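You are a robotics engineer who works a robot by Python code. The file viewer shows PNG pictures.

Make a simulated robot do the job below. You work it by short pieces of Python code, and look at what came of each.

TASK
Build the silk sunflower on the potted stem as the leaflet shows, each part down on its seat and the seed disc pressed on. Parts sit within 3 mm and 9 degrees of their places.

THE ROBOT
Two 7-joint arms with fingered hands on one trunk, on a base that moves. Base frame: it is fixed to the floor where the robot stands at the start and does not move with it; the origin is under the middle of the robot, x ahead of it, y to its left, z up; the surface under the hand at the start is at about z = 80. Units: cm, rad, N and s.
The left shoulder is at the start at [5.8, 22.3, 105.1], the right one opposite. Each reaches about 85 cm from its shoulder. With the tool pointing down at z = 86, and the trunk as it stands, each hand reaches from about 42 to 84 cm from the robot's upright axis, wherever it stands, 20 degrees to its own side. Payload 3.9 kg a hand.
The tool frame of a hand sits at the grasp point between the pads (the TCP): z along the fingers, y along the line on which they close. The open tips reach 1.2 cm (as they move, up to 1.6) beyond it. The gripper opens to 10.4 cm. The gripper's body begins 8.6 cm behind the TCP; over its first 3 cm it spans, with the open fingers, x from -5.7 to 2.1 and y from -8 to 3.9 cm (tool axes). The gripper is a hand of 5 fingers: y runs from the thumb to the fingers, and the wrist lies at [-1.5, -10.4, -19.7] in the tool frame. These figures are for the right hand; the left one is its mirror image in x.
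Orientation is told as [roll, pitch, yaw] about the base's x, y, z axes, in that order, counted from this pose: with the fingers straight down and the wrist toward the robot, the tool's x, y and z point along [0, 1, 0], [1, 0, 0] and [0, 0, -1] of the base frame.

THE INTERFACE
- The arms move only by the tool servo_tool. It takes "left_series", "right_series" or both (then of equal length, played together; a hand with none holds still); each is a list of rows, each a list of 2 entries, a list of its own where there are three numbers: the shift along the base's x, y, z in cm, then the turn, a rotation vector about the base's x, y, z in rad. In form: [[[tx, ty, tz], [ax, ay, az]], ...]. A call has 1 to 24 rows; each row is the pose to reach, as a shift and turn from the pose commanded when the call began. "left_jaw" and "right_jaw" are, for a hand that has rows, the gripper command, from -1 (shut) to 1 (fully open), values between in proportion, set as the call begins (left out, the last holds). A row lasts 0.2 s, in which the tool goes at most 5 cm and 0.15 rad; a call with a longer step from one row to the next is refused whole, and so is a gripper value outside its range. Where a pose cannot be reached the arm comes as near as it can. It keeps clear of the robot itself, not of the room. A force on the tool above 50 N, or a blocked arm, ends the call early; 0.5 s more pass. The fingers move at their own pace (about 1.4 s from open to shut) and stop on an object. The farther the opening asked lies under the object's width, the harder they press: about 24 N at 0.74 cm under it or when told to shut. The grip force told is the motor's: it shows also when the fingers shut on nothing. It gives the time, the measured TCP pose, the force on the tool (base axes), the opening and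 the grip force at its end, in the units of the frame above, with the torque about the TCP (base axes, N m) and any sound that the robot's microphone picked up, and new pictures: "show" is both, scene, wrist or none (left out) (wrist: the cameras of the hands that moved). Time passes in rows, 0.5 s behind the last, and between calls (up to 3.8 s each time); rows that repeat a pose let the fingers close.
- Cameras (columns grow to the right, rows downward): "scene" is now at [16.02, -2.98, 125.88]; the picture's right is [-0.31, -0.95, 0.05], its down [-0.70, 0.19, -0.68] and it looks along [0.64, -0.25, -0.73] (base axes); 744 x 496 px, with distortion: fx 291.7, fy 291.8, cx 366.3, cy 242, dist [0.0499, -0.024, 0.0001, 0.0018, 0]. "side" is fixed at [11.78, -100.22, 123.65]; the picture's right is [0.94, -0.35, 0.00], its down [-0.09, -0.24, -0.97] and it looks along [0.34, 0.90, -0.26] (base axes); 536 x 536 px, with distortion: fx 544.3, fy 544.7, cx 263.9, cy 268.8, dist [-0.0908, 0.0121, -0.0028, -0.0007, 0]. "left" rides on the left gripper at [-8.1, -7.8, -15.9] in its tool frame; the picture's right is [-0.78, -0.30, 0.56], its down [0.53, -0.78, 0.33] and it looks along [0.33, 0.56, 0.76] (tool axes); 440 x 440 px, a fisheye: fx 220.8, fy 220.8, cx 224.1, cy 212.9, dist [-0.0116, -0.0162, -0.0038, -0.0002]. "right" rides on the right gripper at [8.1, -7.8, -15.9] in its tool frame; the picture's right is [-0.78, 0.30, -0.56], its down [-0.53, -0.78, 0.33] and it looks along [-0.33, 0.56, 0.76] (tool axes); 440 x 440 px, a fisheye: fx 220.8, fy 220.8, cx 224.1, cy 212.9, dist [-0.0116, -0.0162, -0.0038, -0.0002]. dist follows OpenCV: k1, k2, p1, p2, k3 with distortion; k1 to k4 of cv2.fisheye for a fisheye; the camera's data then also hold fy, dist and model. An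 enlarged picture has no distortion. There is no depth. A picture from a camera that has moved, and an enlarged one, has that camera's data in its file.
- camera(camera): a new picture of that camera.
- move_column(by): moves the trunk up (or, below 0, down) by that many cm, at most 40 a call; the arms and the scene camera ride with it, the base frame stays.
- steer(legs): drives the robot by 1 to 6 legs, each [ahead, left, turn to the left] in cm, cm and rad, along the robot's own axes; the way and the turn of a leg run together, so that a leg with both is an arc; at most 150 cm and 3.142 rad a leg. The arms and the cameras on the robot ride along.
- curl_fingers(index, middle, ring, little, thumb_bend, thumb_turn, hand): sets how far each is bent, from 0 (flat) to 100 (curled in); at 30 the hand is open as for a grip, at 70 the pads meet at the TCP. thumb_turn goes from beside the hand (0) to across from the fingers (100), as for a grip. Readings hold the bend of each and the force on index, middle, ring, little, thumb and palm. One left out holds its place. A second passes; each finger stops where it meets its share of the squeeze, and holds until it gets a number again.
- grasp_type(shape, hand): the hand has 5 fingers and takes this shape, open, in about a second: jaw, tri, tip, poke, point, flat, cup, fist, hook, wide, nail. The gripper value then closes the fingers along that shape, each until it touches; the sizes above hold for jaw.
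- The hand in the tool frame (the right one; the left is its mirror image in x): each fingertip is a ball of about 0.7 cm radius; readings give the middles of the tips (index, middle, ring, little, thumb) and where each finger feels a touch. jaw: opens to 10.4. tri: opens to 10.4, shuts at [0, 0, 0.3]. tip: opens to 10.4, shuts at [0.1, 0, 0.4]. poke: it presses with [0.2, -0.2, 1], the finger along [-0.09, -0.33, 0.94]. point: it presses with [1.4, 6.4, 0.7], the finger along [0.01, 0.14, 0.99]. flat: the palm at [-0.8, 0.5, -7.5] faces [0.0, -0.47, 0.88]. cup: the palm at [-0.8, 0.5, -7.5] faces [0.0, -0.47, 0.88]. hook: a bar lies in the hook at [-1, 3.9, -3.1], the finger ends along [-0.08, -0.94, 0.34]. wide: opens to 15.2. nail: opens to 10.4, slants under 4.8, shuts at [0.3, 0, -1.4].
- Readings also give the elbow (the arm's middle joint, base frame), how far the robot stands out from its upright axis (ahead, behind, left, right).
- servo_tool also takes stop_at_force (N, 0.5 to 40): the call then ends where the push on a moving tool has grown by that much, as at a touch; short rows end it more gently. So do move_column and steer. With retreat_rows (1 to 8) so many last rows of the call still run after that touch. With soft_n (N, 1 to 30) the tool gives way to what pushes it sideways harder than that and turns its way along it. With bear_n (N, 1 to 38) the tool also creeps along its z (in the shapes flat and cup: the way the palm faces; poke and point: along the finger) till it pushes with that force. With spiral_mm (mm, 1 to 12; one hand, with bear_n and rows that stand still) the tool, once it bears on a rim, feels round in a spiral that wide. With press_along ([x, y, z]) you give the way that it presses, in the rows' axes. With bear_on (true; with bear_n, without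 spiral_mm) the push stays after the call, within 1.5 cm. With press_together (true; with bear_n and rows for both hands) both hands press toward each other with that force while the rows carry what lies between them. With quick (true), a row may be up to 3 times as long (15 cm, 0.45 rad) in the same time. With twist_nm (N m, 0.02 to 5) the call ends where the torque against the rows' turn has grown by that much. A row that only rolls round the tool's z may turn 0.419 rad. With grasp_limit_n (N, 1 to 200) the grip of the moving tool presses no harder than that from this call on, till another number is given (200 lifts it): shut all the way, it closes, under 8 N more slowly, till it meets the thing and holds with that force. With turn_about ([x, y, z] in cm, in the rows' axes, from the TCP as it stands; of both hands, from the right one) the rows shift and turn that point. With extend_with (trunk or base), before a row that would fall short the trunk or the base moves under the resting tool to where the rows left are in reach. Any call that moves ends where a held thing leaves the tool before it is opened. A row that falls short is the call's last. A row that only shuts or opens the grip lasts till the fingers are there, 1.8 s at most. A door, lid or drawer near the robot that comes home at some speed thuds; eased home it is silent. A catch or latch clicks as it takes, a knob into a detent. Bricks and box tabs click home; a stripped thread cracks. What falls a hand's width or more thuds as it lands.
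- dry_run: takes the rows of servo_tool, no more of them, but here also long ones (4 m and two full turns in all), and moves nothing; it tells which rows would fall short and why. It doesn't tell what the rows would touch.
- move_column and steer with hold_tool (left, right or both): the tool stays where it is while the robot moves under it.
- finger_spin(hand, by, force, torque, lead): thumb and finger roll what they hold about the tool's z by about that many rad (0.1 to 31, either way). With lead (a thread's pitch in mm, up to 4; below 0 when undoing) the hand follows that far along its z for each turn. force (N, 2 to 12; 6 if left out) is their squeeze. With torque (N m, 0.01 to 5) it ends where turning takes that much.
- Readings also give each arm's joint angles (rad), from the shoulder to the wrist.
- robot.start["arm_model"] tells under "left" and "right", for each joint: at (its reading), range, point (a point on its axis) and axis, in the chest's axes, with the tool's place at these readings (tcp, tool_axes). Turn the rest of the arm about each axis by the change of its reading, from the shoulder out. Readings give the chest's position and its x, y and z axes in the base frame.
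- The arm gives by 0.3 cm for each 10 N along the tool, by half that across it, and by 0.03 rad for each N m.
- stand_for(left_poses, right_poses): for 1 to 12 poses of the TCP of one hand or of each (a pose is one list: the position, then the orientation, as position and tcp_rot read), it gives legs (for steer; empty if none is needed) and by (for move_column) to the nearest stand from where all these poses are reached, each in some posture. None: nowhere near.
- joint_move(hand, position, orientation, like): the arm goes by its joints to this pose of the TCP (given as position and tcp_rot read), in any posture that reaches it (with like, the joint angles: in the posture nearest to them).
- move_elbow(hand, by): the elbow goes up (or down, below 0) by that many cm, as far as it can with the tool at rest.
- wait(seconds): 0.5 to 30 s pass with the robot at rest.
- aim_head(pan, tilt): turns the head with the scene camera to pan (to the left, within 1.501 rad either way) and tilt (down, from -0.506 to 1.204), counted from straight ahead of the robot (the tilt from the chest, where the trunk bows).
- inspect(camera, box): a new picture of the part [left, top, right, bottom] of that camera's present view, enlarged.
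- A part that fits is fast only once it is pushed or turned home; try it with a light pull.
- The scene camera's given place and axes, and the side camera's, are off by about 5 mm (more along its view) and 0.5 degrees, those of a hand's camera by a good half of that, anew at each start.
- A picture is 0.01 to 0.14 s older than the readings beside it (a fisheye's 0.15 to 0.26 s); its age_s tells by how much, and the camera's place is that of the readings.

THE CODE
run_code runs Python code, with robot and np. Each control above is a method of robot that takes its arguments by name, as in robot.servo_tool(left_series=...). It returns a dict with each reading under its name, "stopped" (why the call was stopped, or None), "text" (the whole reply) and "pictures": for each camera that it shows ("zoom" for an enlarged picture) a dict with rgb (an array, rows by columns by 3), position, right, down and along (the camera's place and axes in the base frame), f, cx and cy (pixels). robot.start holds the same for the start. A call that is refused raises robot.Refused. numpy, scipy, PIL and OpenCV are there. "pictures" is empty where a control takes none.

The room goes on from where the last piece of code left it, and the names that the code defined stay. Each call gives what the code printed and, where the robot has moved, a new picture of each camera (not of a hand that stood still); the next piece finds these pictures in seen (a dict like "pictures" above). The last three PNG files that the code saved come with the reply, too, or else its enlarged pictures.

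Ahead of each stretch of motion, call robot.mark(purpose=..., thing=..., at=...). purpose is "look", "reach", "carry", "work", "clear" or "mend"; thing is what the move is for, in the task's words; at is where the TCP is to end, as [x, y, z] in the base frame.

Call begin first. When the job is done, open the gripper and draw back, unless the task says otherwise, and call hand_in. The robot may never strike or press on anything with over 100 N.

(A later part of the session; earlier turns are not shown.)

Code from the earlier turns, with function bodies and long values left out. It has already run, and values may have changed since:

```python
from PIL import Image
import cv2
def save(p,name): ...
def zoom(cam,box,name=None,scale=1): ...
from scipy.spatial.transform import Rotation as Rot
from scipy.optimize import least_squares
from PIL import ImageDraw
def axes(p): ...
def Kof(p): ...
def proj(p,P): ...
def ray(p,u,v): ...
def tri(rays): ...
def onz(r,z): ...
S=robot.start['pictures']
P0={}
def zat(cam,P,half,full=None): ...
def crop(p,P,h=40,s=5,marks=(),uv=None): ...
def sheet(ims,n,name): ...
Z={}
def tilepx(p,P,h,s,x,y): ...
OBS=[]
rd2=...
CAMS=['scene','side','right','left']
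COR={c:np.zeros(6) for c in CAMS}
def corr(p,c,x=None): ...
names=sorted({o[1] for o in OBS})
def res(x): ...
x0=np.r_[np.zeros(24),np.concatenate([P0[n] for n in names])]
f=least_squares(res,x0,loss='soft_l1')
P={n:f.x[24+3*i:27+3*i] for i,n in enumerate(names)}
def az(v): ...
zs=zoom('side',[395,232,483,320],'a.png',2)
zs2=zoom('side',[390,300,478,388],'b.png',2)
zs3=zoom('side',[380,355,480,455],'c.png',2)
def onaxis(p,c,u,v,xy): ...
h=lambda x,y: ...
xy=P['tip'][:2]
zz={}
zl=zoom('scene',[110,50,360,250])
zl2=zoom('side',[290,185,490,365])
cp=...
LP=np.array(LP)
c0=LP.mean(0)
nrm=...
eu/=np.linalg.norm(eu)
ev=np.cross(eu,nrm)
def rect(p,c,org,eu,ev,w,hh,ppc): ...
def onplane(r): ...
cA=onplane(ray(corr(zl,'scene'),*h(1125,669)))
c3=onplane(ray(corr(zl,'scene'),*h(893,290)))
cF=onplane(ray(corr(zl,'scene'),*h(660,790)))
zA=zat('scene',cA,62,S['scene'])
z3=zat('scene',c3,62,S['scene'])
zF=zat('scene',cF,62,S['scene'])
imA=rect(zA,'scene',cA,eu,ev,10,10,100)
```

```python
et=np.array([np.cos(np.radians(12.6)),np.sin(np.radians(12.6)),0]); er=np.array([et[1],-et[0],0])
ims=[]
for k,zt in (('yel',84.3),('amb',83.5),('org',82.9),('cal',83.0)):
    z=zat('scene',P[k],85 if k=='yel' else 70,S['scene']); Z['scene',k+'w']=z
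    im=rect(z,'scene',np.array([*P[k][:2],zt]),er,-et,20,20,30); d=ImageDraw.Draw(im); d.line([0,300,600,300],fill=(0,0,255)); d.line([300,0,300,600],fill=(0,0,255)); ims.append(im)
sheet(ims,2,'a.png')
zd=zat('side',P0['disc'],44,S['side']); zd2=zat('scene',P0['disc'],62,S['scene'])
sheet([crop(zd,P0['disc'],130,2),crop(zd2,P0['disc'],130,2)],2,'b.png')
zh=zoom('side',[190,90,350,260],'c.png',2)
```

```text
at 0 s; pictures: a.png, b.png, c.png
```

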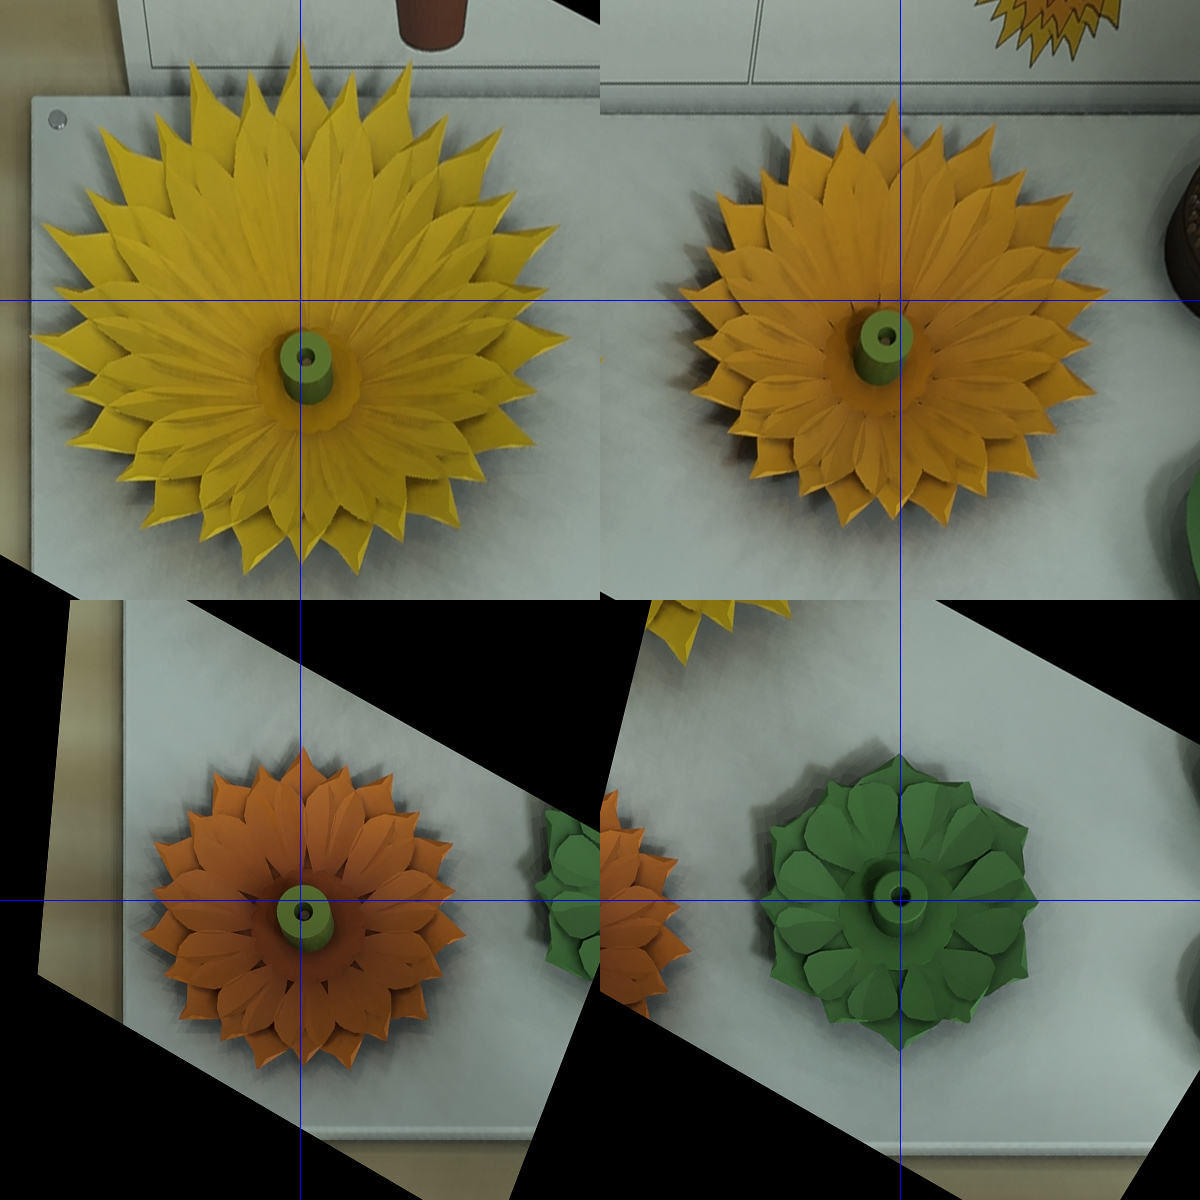

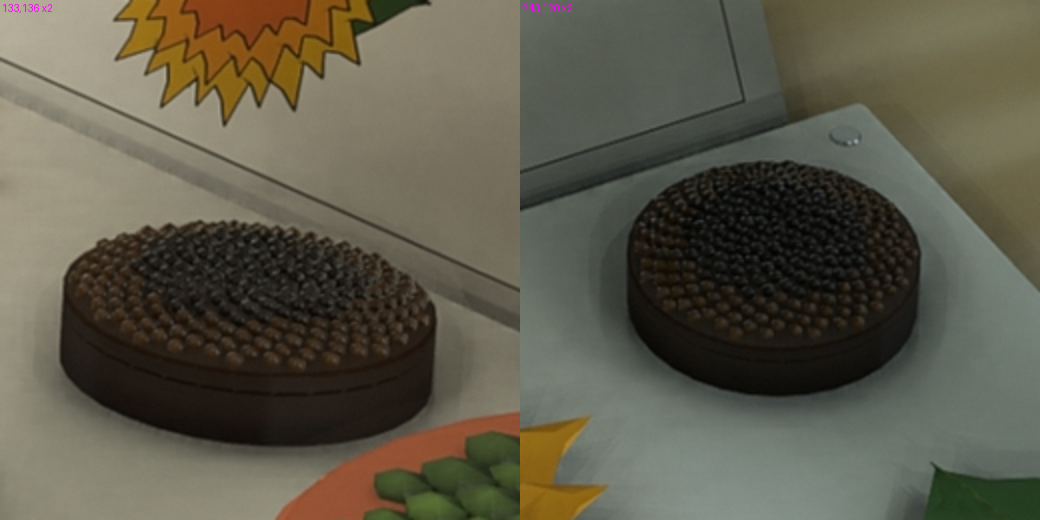

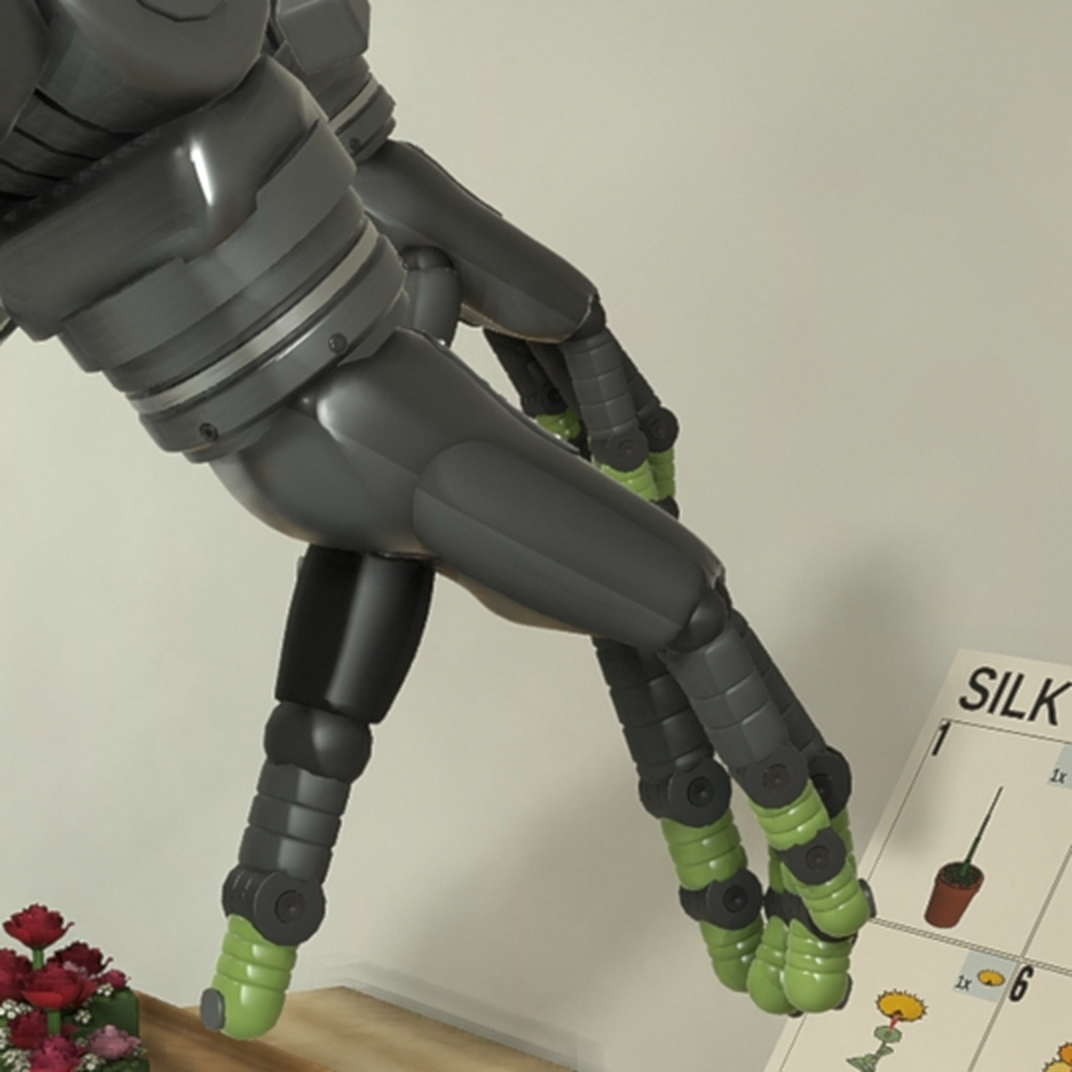

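```python
R0=np.array([[0,1,0],[1,0,0],[0,0,-1.]]).T
def Rrpy(r,p,y): return Rot.from_euler('xyz',[r,p,y]).as_matrix()@R0
def Rd(r,y,p=0): return Rrpy(*np.radians([r,p,y]))
def rpy(R): return Rot.from_matrix(R@R0.T).as_euler('xyz')
def pose(r,hd='right'): return np.array(r[hd+'_position']),Rrpy(*r[hd+'_tcp_rot'])
last=robot.start
CMD={hd:pose(last,hd) for hd in('left','right')}
def rowsto(poses,hd='right'):
    p0,Ra=CMD[hd]
    return [[[float(v) for v in np.array(p)-p0],[float(v) for v in Rot.from_matrix(R@Ra.T).as_rotvec()]] for p,R in poses]
T=P['tip']
def dr(poses,hd='right'):
    r=robot.dry_run(**{hd+'_series':rowsto(poses,hd)}); print(r['text']); return r
up=lambda z:np.array([0,0,z])
for y in(-77.4,102.6):
    print('yaw',y)
    dr([(P['L1']+up(10),Rd(30,y)),(P['L1']+up(-.6),Rd(30,y)),(P['L1']+up(15),Rd(30,y)),(T+[-6,8,4],Rd(30,12.6)),(T+up(3),Rd(30,12.6)),(T+up(-15),Rd(30,12.6)),(T+up(3),Rd(30,12.6)),
    (P['L2']+up(12),Rd(30,y)),(P['L2']+up(-.6),Rd(30,y)),(P['L2']+up(15),Rd(30,y)),(T+up(3),Rd(30,y)),(T+up(-10),Rd(30,y))])
```

```text
yaw -77.4
right hand would fall short: row 8, 9, 10 (row 8: joint 2, 6, 7 at its end (1 is at the shoulder); short by 1.7 cm and 0.07 rad; another posture of the arm reaches the last pose; with extend_with the robot looks for a place from which the rows are in reach)
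right fingertips at the last pose, as now bent (base frame): [[59.7, -49.6, 99.3], [58.3, -50.0, 98.4], [56.7, -50.4, 97.9], [54.5, -50.7, 98.8], [56.6, -38.3, 99.1]]
yaw 102.6
right hand would fall short: row 1, 2, 3, 9, 11, 12 (row 1: joint 1, 2 at its end (1 is at the shoulder); short by 0.5 cm and 0.035 rad; no clear posture reaches the last pose from here; it does with the base 20.0 cm ahead and 0.0 to the left; with extend_with the robot looks for a place from which the rows are in reach)
right fingertips at the last pose, as now bent (base frame): [[55.9, -38.6, 99.3], [57.2, -38.2, 98.4], [58.9, -37.8, 97.9], [61.1, -37.5, 98.8], [59.0, -49.9, 99.1]]
at 0 s; pictures: scene, side
```

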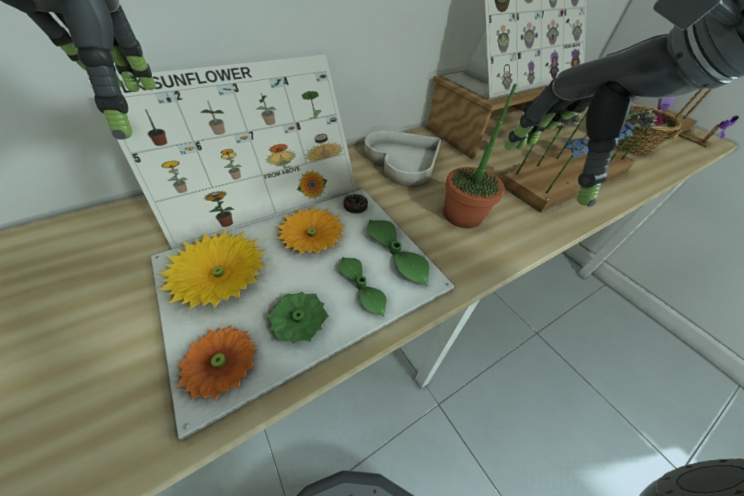

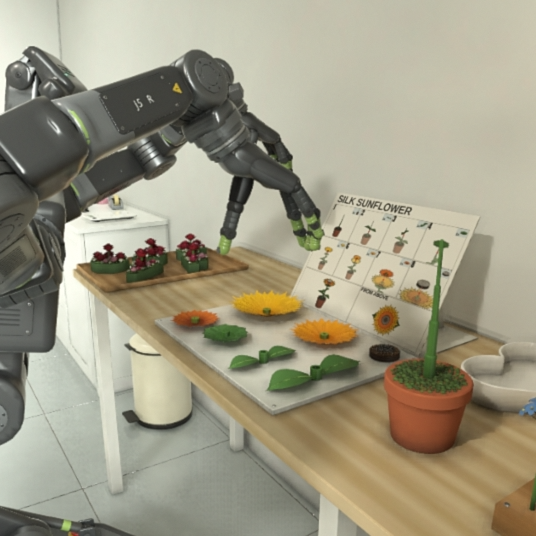

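```python
AM=robot.start['arm_model']
def fk(q,hd='right',st=None,pts=False):
    st=st or last; m=AM[hd]; R=np.eye(3); t=np.zeros(3); J=[]
    for i in range(7):
        a=np.array(m['axis'][i]);a/=np.linalg.norm(a); p=np.array(m['point'][i]); J.append(R@p+t)
        Ri=Rot.from_rotvec(a*(q[i]-m['at'][i])).as_matrix()
        t=R@(p-Ri@p)+t; R=R@Ri
    C=np.array(st['chest axes']).T; c=np.array(st['chest position'])
    pos=C@(R@np.array(m['tcp'])+t)+c; Rt=C@R@np.array(m['tool_axes']).T
    return (pos,Rt,np.array(J)@C.T+c) if pts else (pos,Rt)
print(fk(last['right_joint angles']),pose(last))
def ik(p,R,q0,hd='right',w=0.02,st=None):
    lo,hi=np.array(AM[hd]['range']).T; mid=(lo+hi)/2; hw=(hi-lo)/2
    def f(q):
        a,B=fk(q,hd,st); return np.r_[(a-p),30*Rot.from_matrix(B@R.T).as_rotvec(),w*(q-q0),0.15*((q-mid)/hw)**6]
    s=least_squares(f,np.clip(q0,lo+.01,hi-.01),bounds=(lo,hi)); return s.x,np.linalg.norm(s.fun[:6]),np.min(np.minimum(s.x-lo,hi-s.x))
q0=np.array(last['right_joint angles'])
for nm,pp in(('L1',P['L1']+up(-.6)),('L2',P['L2']+up(-.6)),('L2up',P['L2']+up(15)),('T',T+up(3)),('Tlow',T+up(-10))):
    for ro in(30,45):
        for y in(-77.4,-60):
            q,e,m=ik(pp,Rd(ro,y),q0); print(nm,ro,y,q,round(e,2),round(m,2),fk(q,pts=True)[2][3])
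```

```text
(array([ 37.625, -33.382, 107.964]), array([[-0.   ,  1.   , -0.001],
       [ 1.   ,  0.   ,  0.001],
       [ 0.001, -0.001, -1.   ]])) (array([ 37.75, -33.47, 107.86]), array([[ 0.001,  1.   , -0.002],
       [ 1.   , -0.001,  0.002],
       [ 0.002, -0.002, -1.   ]]))
L1 30 -77.4 [-1.152  2.401  1.059  2.164  0.886 -1.673  3.002] 0.36 0.0 [ 30.585 -43.109 110.491]
L1 30 -60 [-0.983  2.319  0.832  2.251  0.734 -1.376  2.847] 0.0 0.15 [ 27.662 -45.3   113.446]
L1 45 -77.4 [ 0.347 -0.036 -0.197  2.272 -0.634 -1.643  1.502] 0.0 0.24 [ 13.562 -20.741  73.276]
L1 45 -60 [ 0.316  0.19  -0.114  2.335 -0.187 -1.57   1.418] 0.0 0.18 [ 12.513 -28.256  73.557]
L2 30 -77.4 [-1.152  2.566  1.203  2.198  1.093 -1.777  3.002] 6.1 0.0 [ 33.551 -38.574 111.523]
L2 30 -60 [-1.152  2.533  1.097  2.363  0.858 -1.683  3.002] 1.6 0.0 [ 33.016 -39.577 111.184]
L2 45 -77.4 [ 0.217 -0.165 -0.55   2.342 -0.974 -1.738  1.601] 0.0 0.17 [  9.075 -15.891  73.102]
L2 45 -60 [ 0.184 -0.037 -0.428  2.466 -0.597 -1.638  1.422] 0.0 0.05 [  8.136 -20.262  72.45 ]
L2up 30 -77.4 [-0.958  2.566  1.485  2.226  1.375 -2.007  3.002] 1.88 0.0 [ 31.623 -38.469 117.28 ]
L2up 30 -60 [-0.769  2.505  1.3    2.346  1.319 -1.721  2.844] 0.0 0.06 [ 28.232 -40.228 120.984]
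L2up 45 -77.4 [-1.081  2.466  1.552  2.348  1.07  -2.007  3.002] 4.83 0.0 [ 31.213 -41.237 113.586]
L2up 45 -60 [-1.006  2.419  1.452  2.509  0.991 -1.86   3.002] 0.01 0.0 [ 29.748 -42.462 114.927]
T 30 -77.4 [-0.359  2.208  0.823  1.561  1.367 -1.442  1.961] 0.0 0.36 [ 17.342 -47.759 122.309]
T 30 -60 [-0.284  2.12   0.762  1.556  1.473 -1.24   1.625] 0.0 0.45 [ 15.049 -49.524 120.94 ]
T 45 -77.4 [-0.274  2.066  0.757  1.764  1.183 -1.292  2.206] 0.0 0.5 [ 14.26  -50.469 119.678]
T 45 -60 [-0.119  1.998  0.582  1.713  1.377 -1.007  1.827] 0.0 0.57 [ 11.497 -51.654 118.647]
Tlow 30 -77.4 [-0.474  2.109  0.673  1.782  1.17  -1.279  2.226] 0.0 0.46 [ 17.708 -49.791 118.507]
Tlow 30 -60 [-0.34   2.025  0.537  1.778  1.242 -1.02   1.885] 0.0 0.54 [ 14.708 -51.293 117.649]
Tlow 45 -77.4 [ 1.25   1.22  -0.747  1.943  0.647 -1.545  2.096] 0.0 0.46 [ 17.541 -52.597 100.547]
Tlow 45 -60 [ 0.906  1.225 -0.316  1.891  0.822 -1.317  1.705] 0.0 0.62 [ 15.056 -52.91   97.761]
at 0 s; pictures: none, as the robot has not moved
```

```python
def show(r,hd='right'):
    print('stopped:',r['stopped'],'| t',r['time'],'| pos',r[hd+'_position'],'rpy',np.degrees(r[hd+'_tcp_rot']),'F',r[hd+'_wrist_force'],'M',r[hd+'_ft_torque'],'w',r[hd+'_gripper_width'],'grip',r[hd+'_finger_force'])
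    print('  tips',np.array(r[hd+'_fingertips']).tolist(),'ff',r[hd+'_finger forces'],'bend',r[hd+'_bend'])
    print('  q',r[hd+'_joint angles'],'elbow',r[hd+'_elbow'],'chest',r['chest position'],'base',r['robot x, y, heading'])
    ex=[l for l in r['text'].split('\n') if not l.startswith(('left_','right_','time','trunk','robot x','stands','chest','head'))]
    if ex: print('  ',ex)
robot.mark(purpose='reach',thing='large leaf pair',at=[float(v) for v in P['L1']+up(-.6)])
last=robot.grasp_type(shape='tip',hand='right'); show(last)
zoom('side',[190,110,350,270],'a.png',2); zoom('scene',[480,40,700,220],'b.png',1.5)
```

```text
stopped: None | t 0.9 | pos [37.77, -33.44, 107.88] rpy [ 0.115  0.115 -0.057] F [-0.4, -0.6, 0.1] M [0.07, 0.02, 0.02] w 10.32 grip 0.1
  tips [[0.13, 5.8, 0.3], [-0.88, -0.35, -4.24], [-2.51, -0.74, -5.01], [-3.61, -0.96, -5.56], [-0.06, -5.81, 0.22]] ff [0.1, 0.1, 0.1, 0.0, 0.0, 0.0] bend [31.0, 90.0, 92.0, 92.0, 30.0, 97.0]
  q [0.429, 1.97, 0.365, 2.149, 1.861, -1.333, 0.693] elbow [4.0, -52.17, 118.41] chest [1.94, -0.12, 105.73] base [0.11, 0.06, -0.006]
at 1 s; pictures: scene, side, a.png, b.png
```

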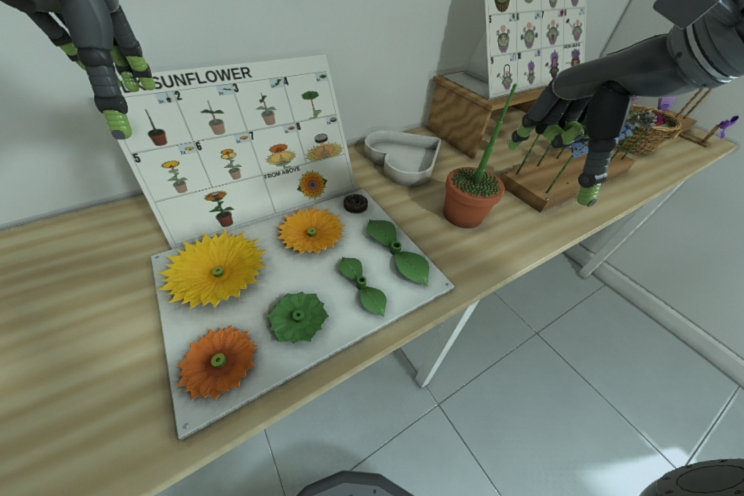

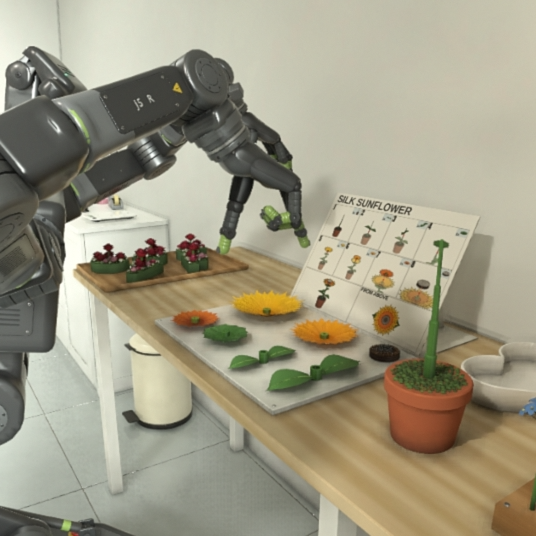

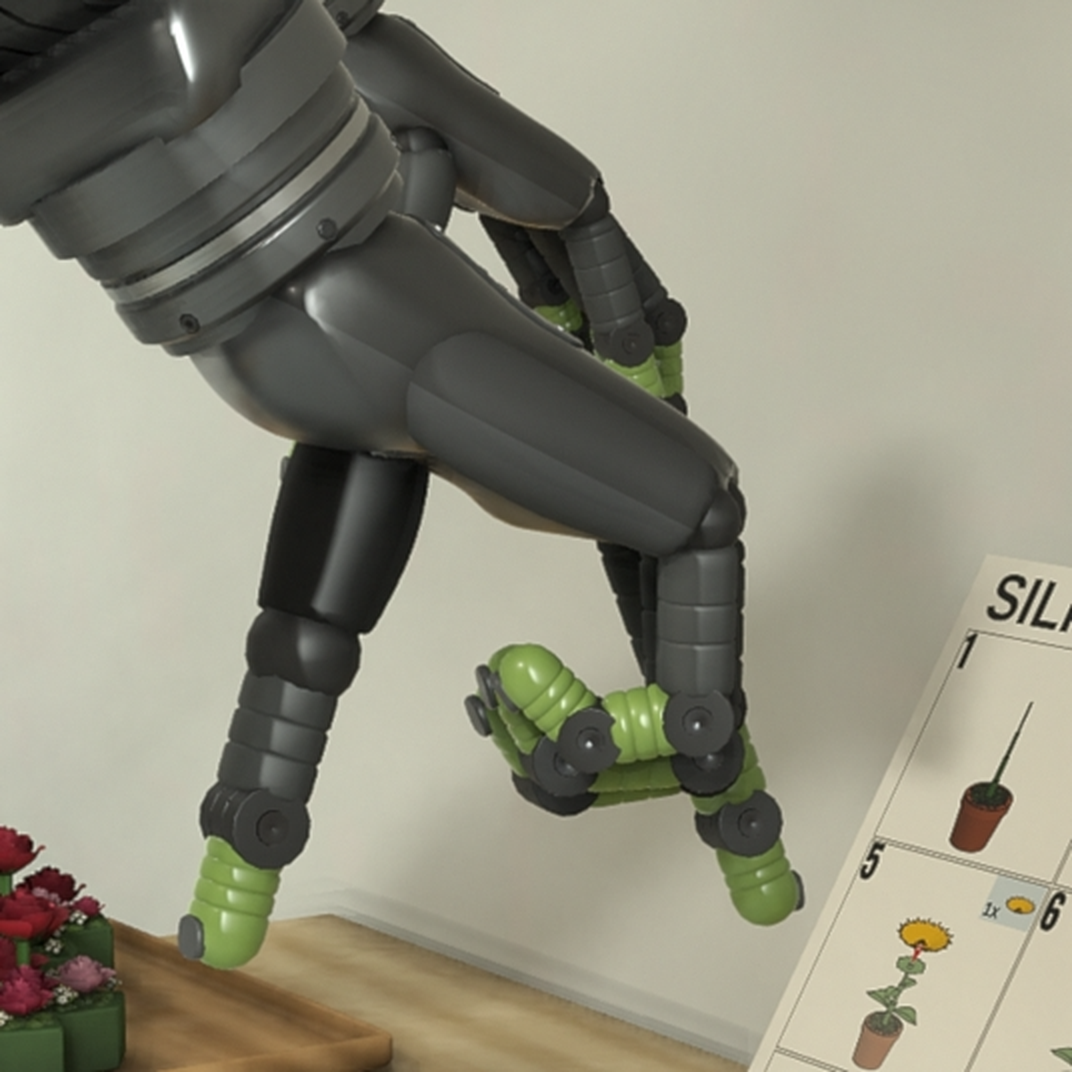

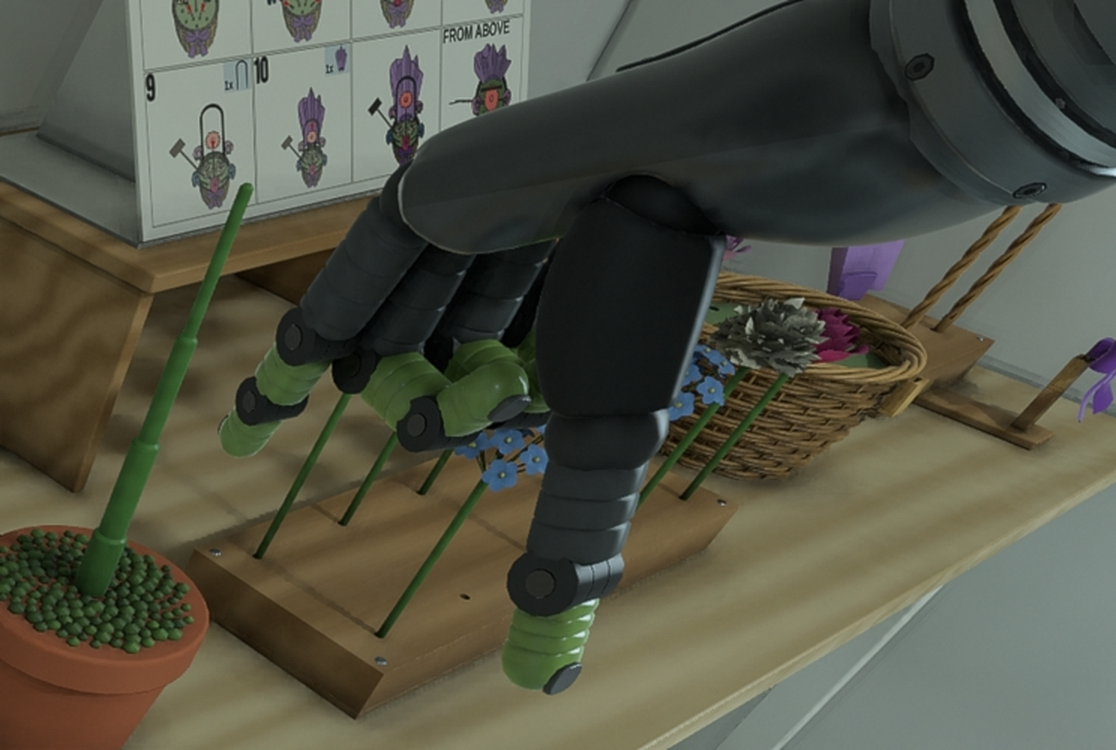

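```python
def tipsW(r,hd='right'):
    p,R=pose(r,hd); return np.array(r[hd+'_fingertips'])@R.T+p
def sphere_outline(p,C,rad,n=40):
    d=C-p['position']; d/=np.linalg.norm(d); a=np.cross(d,[0,0,1.]); a/=np.linalg.norm(a); b=np.cross(d,a); t=np.linspace(0,2*np.pi,n,endpoint=False)
    return proj(p,C+rad*(np.outer(np.cos(t),a)+np.outer(np.sin(t),b)))
full={c:robot.camera(camera=c)['pictures'][c] for c in('scene','side','right')}
tw=tipsW(last); ims=[]; ZT={}
for c,half,hh,s in(('scene',62,100,2),('side',44,100,2),('right',36,100,2)):
    for i in(0,4):
        z=zat(c,tw[i],half,full[c]); ZT[c,i]=z; zc=corr(z,c)
        ims.append(crop(zc,tw[i],hh,s,[(sphere_outline(zc,tw[i],.7),(255,0,0))]))
sheet(ims,3,'a.png')
```

```text
at 1 s; pictures: a.png
```

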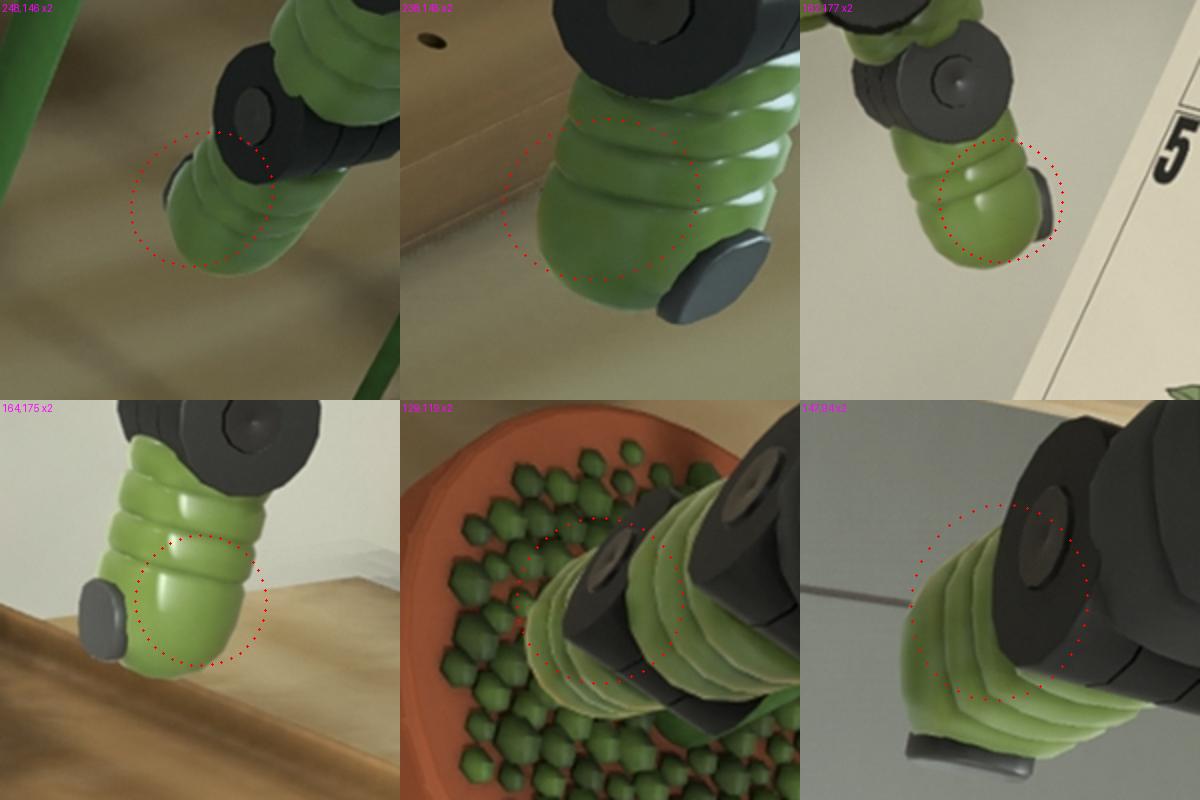

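```python
KNOWN={}
def tp(zc,Pc,hh,s,x,y): return tilepx(zc,Pc,hh,s,x,y)
for (c,i),(x,y) in {('scene',0):(235,208),('scene',4):(646,221),('side',0):(980,206),('side',4):(171,607),('right',0):(609,635),('right',4):(1000,655)}.items():
    OBS.append((c,f'f0_{i}',ZT[c,i],tp(corr(ZT[c,i],c),tw[i],100,2,x,y))); KNOWN[f'f0_{i}']=(tw[i].copy(),.06); P[f'f0_{i}']=tw[i].copy()
SIG={}
def bundle(verbose=True):
    names=sorted({o[1] for o in OBS})
    pre=[]
    for c,n,p,uv in OBS:
        o,d=ray(p,*uv); A=axes(p); sg=SIG.get((c,n),(0.025 if c in('scene','side') else 0.04)*(2 if n.startswith('f') else 1))
        pre.append((CAMS.index(c),names.index(n),o,A,A@d,sg))
    ci=np.array([a[0] for a in pre]);ni=np.array([a[1] for a in pre]);O=np.array([a[2] for a in pre]);A=np.array([a[3] for a in pre]);D=np.array([a[4] for a in pre]);sg=np.array([a[5] for a in pre])
    def res(x):
        X=x[24:].reshape(-1,3); C=x[:24].reshape(4,6)
        o=O+np.einsum('nji,nj->ni',A,C[ci,:3]); d=np.einsum('nji,nj->ni',A,Rot.from_rotvec(C[ci,3:]).apply(D))
        out=list((np.cross(X[ni]-o,d)/sg[:,None]).ravel())
        for i in range(4):
            s=1 if i<2 else .55
            out+=list(C[i,:3]/(s*np.array([.3,.3,.5])))+list(C[i,3:]/(s*.006))
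        zs=np.array([X[names.index(k),2] for k in('s1','s2','s3','s4')]); out+=list((zs-zs.mean())/.02)
        for n,(Xk,s) in KNOWN.items(): out+=list((X[names.index(n)]-Xk)/s)
        return np.array(out)
    x0=np.r_[np.concatenate([COR[c] for c in CAMS]),np.concatenate([P[n] for n in names])]
    f=least_squares(res,x0,loss='soft_l1',f_scale=2)
    for i,c in enumerate(CAMS):
        COR[c]=f.x[6*i:6*i+6]
        if verbose: print(c,COR[c][:3],np.degrees(COR[c][3:]))
    for i,n in enumerate(names):
        P[n]=f.x[24+3*i:27+3*i]
        if verbose: print(n,P[n],[round(float(np.linalg.norm(np.cross(P[n]-o,d))),2) for o,d in [ray(corr(p,c),*uv) for c,k,p,uv in OBS if k==n]], (P[n]-KNOWN[n][0]) if n in KNOWN else '')
bundle()
from scipy.interpolate import CubicSpline, PchipInterpolator
def path(way,hd='right',step=4.0,rstep=0.13,n=None,ease=(True,True),smooth=True):
    """way: list of (p,R); smooth path from the commanded pose, eased at the ends"""
    W=[CMD[hd]]+[(np.array(p,float),R) for p,R in way]
    ps=np.array([w[0] for w in W]); Ra=W[0][1]
    rv=np.array([Rot.from_matrix(w[1]@Ra.T).as_rotvec() for w in W])
    seg=np.maximum(np.linalg.norm(np.diff(ps,axis=0),axis=1)/step,np.linalg.norm(np.diff(rv,axis=0),axis=1)/rstep)+1e-6
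    s=np.r_[0,np.cumsum(seg)]; F=PchipInterpolator(s,np.c_[ps,rv]) if smooth else (lambda t:np.array([np.interp(t,s,c) for c in np.c_[ps,rv].T]).T)
    ss=np.linspace(0,s[-1],600); Y=F(ss)
    dl=np.maximum(np.linalg.norm(np.diff(Y[:,:3],axis=0),axis=1)/step,np.linalg.norm(np.diff(Y[:,3:],axis=0),axis=1)/rstep)+1e-9; L=np.r_[0,np.cumsum(dl)]
    def weights(n):
        w=np.ones(n)
        if ease[0] and n>2: w[0]=.5
        if ease[1] and n>3: w[-1]=.3; w[-2]=.65
        return w
    if n is None:
        n=1
        while weights(n).sum()<L[-1]: n+=1
    w=weights(n); t=np.interp(np.cumsum(w)/w.sum()*L[-1],L,ss); Y=F(t)
    return [(y[:3],Rot.from_rotvec(y[3:]).as_matrix()@Ra) for y in Y]
T=P['tip']
for y in(-70,-62):
    Rg=Rd(24,y); Rp=Rd(24,y+90)
    dr([(P['L1']+up(10),Rg),(P['L1']+up(-.6),Rg),(P['L1']+up(8),Rg),(T+[-4,8,4],Rp),(T+up(3),Rp),(T+up(-15),Rp),(T+up(3),Rp)])
for y in(-55,-45):
    Rg=Rd(18,y)
    dr([(P['L2']+up(12),Rg),(P['L2']+up(-.6),Rg),(P['L2']+up(15),Rg),(T+up(3),Rg),(T+up(-10),Rg)])
```

```text
scene [-0.083 -0.174 -0.199] [-0.281  0.238  0.133]
side [ 0.363 -0.075  0.364] [ 0.086  0.036 -0.339]
right [-0.264 -0.244  0.443] [-0.145  0.052 -0.212]
left [-0.082 -0.187 -0.235] [ 0.067 -0.166 -0.078]
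L1 [ 51.079 -23.384  83.123] [0.01, 0.02, 0.03, 0.1] 
L1a [ 61.319 -21.101  81.644] [0.01, 0.01, 0.01, 0.03] 
L1b [ 40.841 -25.686  81.621] [0.0, 0.01, 0.02] 
L2 [ 44.904 -14.022  83.121] [0.01, 0.0, 0.02, 0.02] 
L2a [ 52.383 -12.362  81.632] [0.01, 0.01, 0.01, 0.06] 
L2b [ 37.429 -15.706  81.614] [0.0, 0.01, 0.02] 
amb [60.408 -7.995 82.23 ] [0.02, 0.01, 0.02, 0.05] 
cal [41.199 -2.076 83.211] [0.01, 0.0, 0.02, 0.01] 
f0_0 [ 43.554 -33.336 107.572] [0.03, 0.03, 0.01] [-0.016 -0.021  0.003]
f0_4 [ 31.92  -33.499 107.658] [0.01, 0.01, 0.02] [-0.039 -0.005 -0.013]
org [38.004  9.998 82.208] [0.01, 0.01, 0.01] 
s1 [30.96  14.055 81.158] [0.01, 0.01, 0.03] 
s2 [ 40.754 -29.78   81.16 ] [0.0, 0.01, 0.01] 
s3 [ 71.893 -22.79   81.159] [0.01, 0.03, 0.01] 
s4 [62.132 21.053 81.163] [0.02, 0.03, 0.01] 
tip [ 58.216 -44.045 109.189] [0.01, 0.01, 0.02] 
yel [54.828 10.195 82.232] [0.0, 0.0, 0.01, 0.01] 
every row is in reach
right fingertips at the last pose, as now bent (base frame): [[63.5, -41.9, 112.0], [58.6, -46.5, 115.7], [58.8, -48.3, 115.8], [59.0, -49.5, 115.9], [52.5, -45.9, 112.1]]
right hand would fall short: row 5, 7 (row 5: joint 2 at its end (1 is at the shoulder); short by 0.9 cm and 0.0 rad; the last pose is in reach with the trunk moved by 10.0 cm; with extend_with the robot looks for a place from which the rows are in reach)
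right fingertips at the last pose, as now bent (base frame): [[63.1, -41.1, 112.0], [58.9, -46.4, 115.7], [59.4, -48.1, 115.8], [59.8, -49.3, 115.9], [52.8, -46.7, 112.1]]
right hand would fall short: row 2 (row 2: joint 1, 2 at its end (1 is at the shoulder); short by 1.1 cm and 0.0 rad; another posture of the arm reaches the last pose; with extend_with the robot looks for a place from which the rows are in reach)
right fingertips at the last pose, as now bent (base frame): [[61.5, -48.7, 99.0], [56.1, -44.9, 103.0], [54.4, -45.5, 103.3], [53.3, -46.1, 103.5], [54.7, -39.1, 99.1]]
every row is in reach
right fingertips at the last pose, as now bent (base frame): [[62.2, -48.0, 99.0], [56.3, -45.2, 103.0], [54.7, -46.2, 103.3], [53.7, -46.9, 103.5], [53.9, -39.7, 99.1]]
at 1 s; pictures: scene, side
```

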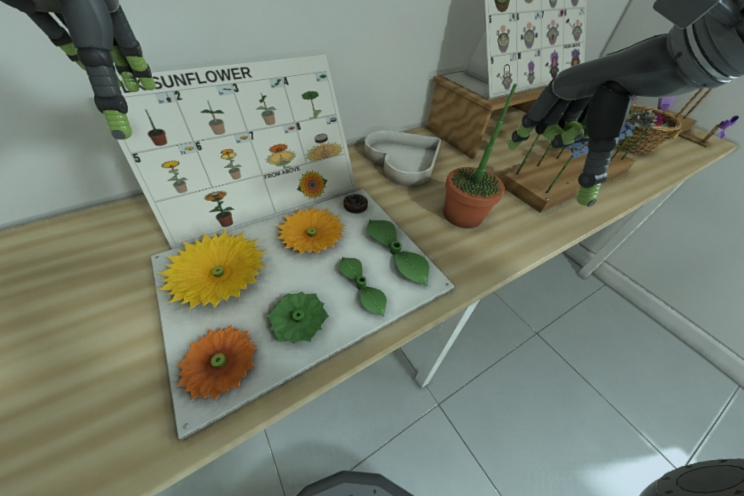

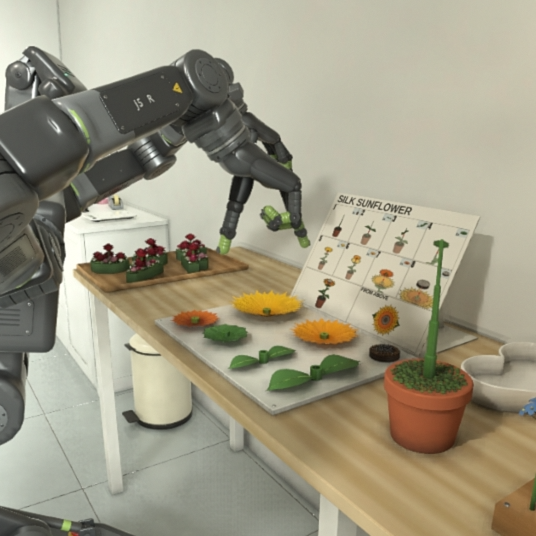

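```python
def jawv(w): return float(np.clip(w/5.2-1,-1,1))
def go(poses,hd='right',jaw=None,left=None,quiet=False,**kw):
    global last
    args={hd+'_series':rowsto(poses,hd)}
    if jaw is not None: args[hd+'_jaw']=jaw
    if left is not None: args['left_series']=rowsto(left,'left')
    last=robot.servo_tool(**args,**kw)
    if last['stopped']: CMD[hd]=pose(last,hd)
    else: CMD[hd]=(np.array(poses[-1][0],float),poses[-1][1])
    if left is not None: CMD['left']=pose(last,'left') if last['stopped'] else left[-1]
    if not quiet:
        show(last,hd); p,R=pose(last,hd); print('  meas-cmd',p-CMD[hd][0],np.degrees(Rot.from_matrix(R@CMD[hd][1].T).as_rotvec()))
    return last
def mark(pu,th,at): robot.mark(purpose=pu,thing=th,at=[round(float(v),2) for v in at])
PIN=np.array([0.05,0,0.55])
Rg=Rd(24,-70); G=P['L1']+up(-.6)-Rg@PIN
way=path([(G+[-1.5,-1,9],Rd(21,-62)),(G+up(2.8),Rg)])
print(len(way)); dr(way)
mark('reach','large leaf pair',G)
go(way,jaw=jawv(3.5))
def look(pts,cams=('scene','side','right'),hh=130,s=2,name='a.png',marks=None,n=3):
    out={};ims=[]
    for c in cams:
        full=robot.camera(camera=c)['pictures'][c]
        for j,X in enumerate(pts):
            z=zat(c,X,{'scene':62,'side':44,'right':36,'left':36}[c],corr(full,c)); out[c,j]=(z,np.array(X,float),hh,s); zc=corr(z,c)
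            im=crop(zc,X,hh,s,marks(zc) if marks else [(proj(zc,X),(255,0,0))]); ImageDraw.Draw(im).text((2,14),f'{c} {j}',fill=(255,0,255)); ims.append(im)
            out[c,j]=(z,zc,np.array(X,float),hh,s)
    sheet(ims,n,name); return out
def circ(C,r,n=24,N=None):
    t=np.linspace(0,2*np.pi,n,endpoint=False); Q=r*np.c_[np.cos(t),np.sin(t),0*t]
    if N is not None: Q=Q@N.T
    return np.array(C)+Q
tw=tipsW(last); print(tw[[0,4]],tw[[0,4]].mean(0))
LK=look([P['L1']+up(1)],marks=lambda z:[(proj(z,circ(P['L1'],1.05)),(255,0,0)),(sphere_outline(z,tw[0],.7),(255,255,0)),(sphere_outline(z,tw[4],.78),(255,255,0))],hh=170,n=2)
```

```text
12
every row is in reach
right fingertips at the last pose, as now bent (base frame): [[52.8, -28.8, 85.6], [48.2, -23.9, 89.4], [46.4, -24.1, 89.4], [45.1, -24.4, 89.5], [48.7, -17.8, 85.7]]
stopped: None | t 4.5 | pos [50.76, -23.38, 85.84] rpy [ 23.663  -0.057 -70.015] F [0.9, -0.3, -0.7] M [0.05, 0.01, -0.01] w 3.56 grip 0.0
  tips [[-0.02, 2.36, 0.43], [-0.87, -0.47, -4.69], [-2.55, -0.68, -5.56], [-3.59, -0.76, -6.21], [-0.01, -2.53, 0.25]] ff [0.0, 0.0, 0.0, 0.0, 0.0, 0.1] bend [56.0, 93.0, 95.0, 96.0, 57.0, 100.0]
  q [-0.873, 2.44, 0.894, 2.176, 1.079, -1.504, 2.845] elbow [28.96, -42.44, 116.96] chest [2.06, -0.02, 105.47] base [0.11, 0.06, -0.006]
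   ["right joints allow a turn about the tool's z of: [0.349, -6.283]"]
  meas-cmd [-0.066  0.096  0.035] [-0.169  0.297 -0.016]
[[ 51.712 -25.546  85.44 ]
 [ 49.981 -20.971  85.604]] [ 50.846 -23.258  85.522]
at 5 s; pictures: scene, right, side, a.png
```

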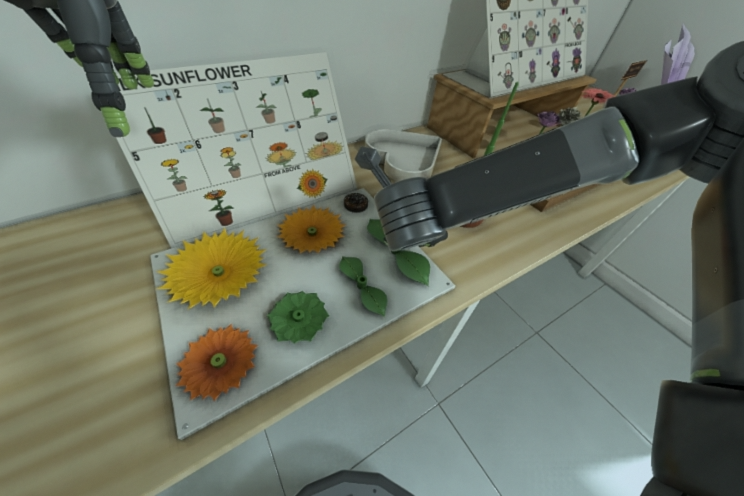

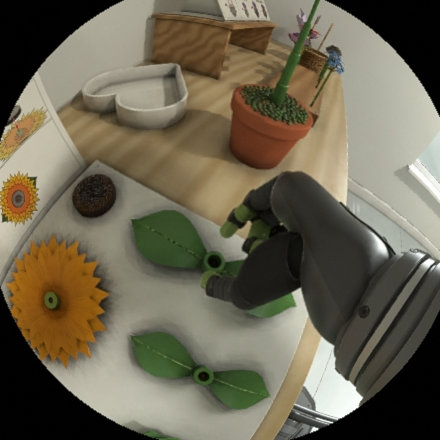

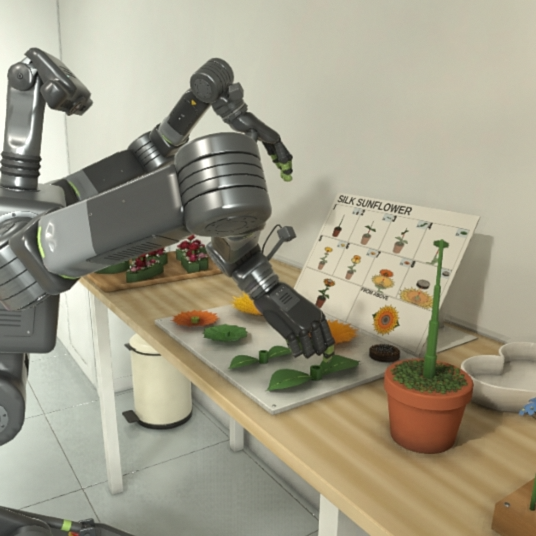

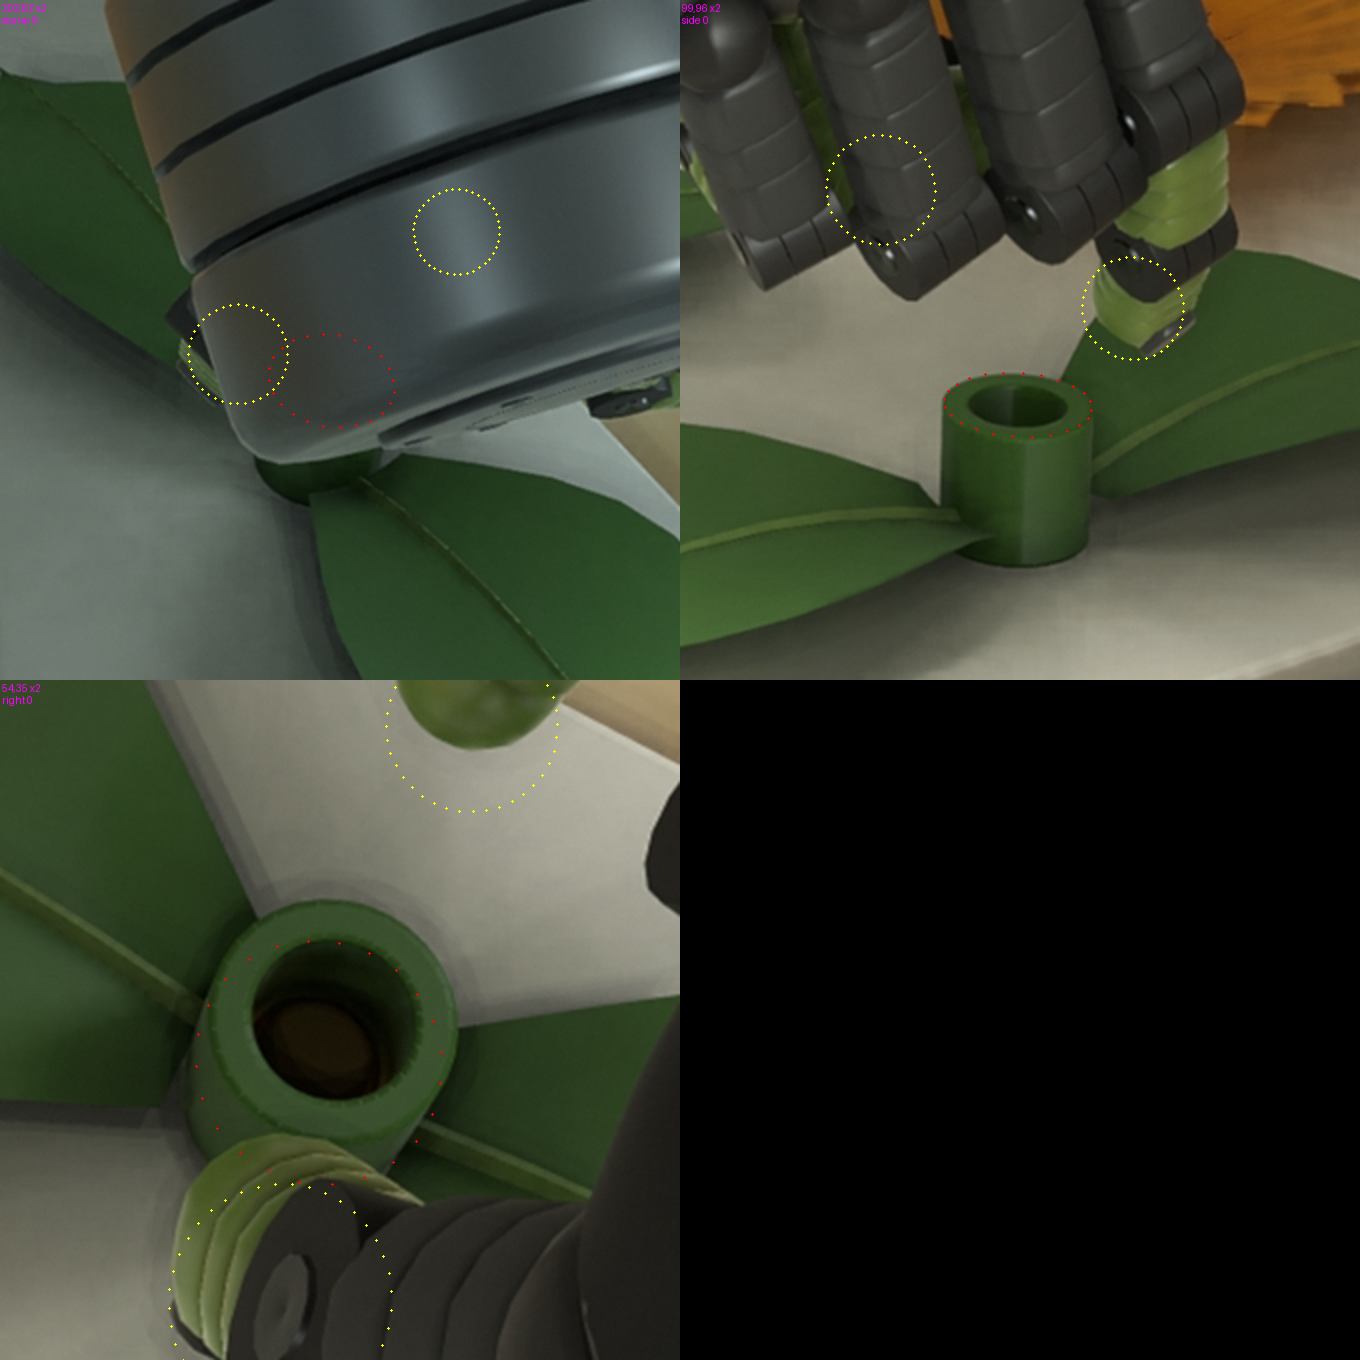

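```python
def mount(pic,r,hd='right'):
    p,R=pose(r,hd); return R.T@(np.array(pic['position'])-p), (axes(pic)@R)
print(mount(S['right'],robot.start)); print(mount(Z['right','L1'],robot.start)[0])
print(mount(LK['right',0][0],last)); print(mount(seen['right'],last)[0])
print(ZT['right',0]['position'],S['right']['position'])
print({k:v for k,v in LK['right',0][0].items() if k!='rgb'})
pts=['L1','L2','amb','L1a','L2a','L2b','s3','yel']
fullr=robot.camera(camera='right')['pictures']['right']
print([proj(corr(fullr,'right'),P[k]) for k in pts])
LK2=look([P[k] for k in pts[:7]],cams=('right',),hh=100,s=2,n=4)
```

```text
(array([  7.794,  -7.93 , -15.879]), array([[-0.775,  0.297, -0.558],
       [-0.537, -0.776,  0.332],
       [-0.335,  0.557,  0.76 ]]))
[  7.794  -7.93  -15.879]
(array([  7.926,  -7.666, -16.056]), array([[-0.776,  0.298, -0.556],
       [-0.536, -0.776,  0.333],
       [-0.332,  0.556,  0.762]]))
[  7.926  -7.666 -16.056]
[ 29.9  -25.68 123.8 ] [ 29.86 -25.7  123.77]
{'position': array([ 48.9 , -15.88, 103.72]), 'right': array([-0.776, -0.599,  0.198]), 'down': array([-0.601,  0.607, -0.521]), 'along': array([ 0.192, -0.523, -0.831]), 'f': 1245.2, 'cx': 275.6, 'cy': -74.6, 'age_s': 0.205}
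[array([213.366, 264.875]), array([202.31, 379.69]), array([ 49.952, 303.452]), array([128.79 , 221.963]), array([128.224, 338.029]), array([269.957, 399.321]), array([ 94.74 , 168.463]), array([ 26.653, 404.565])]
at 5 s; pictures: a.png
```

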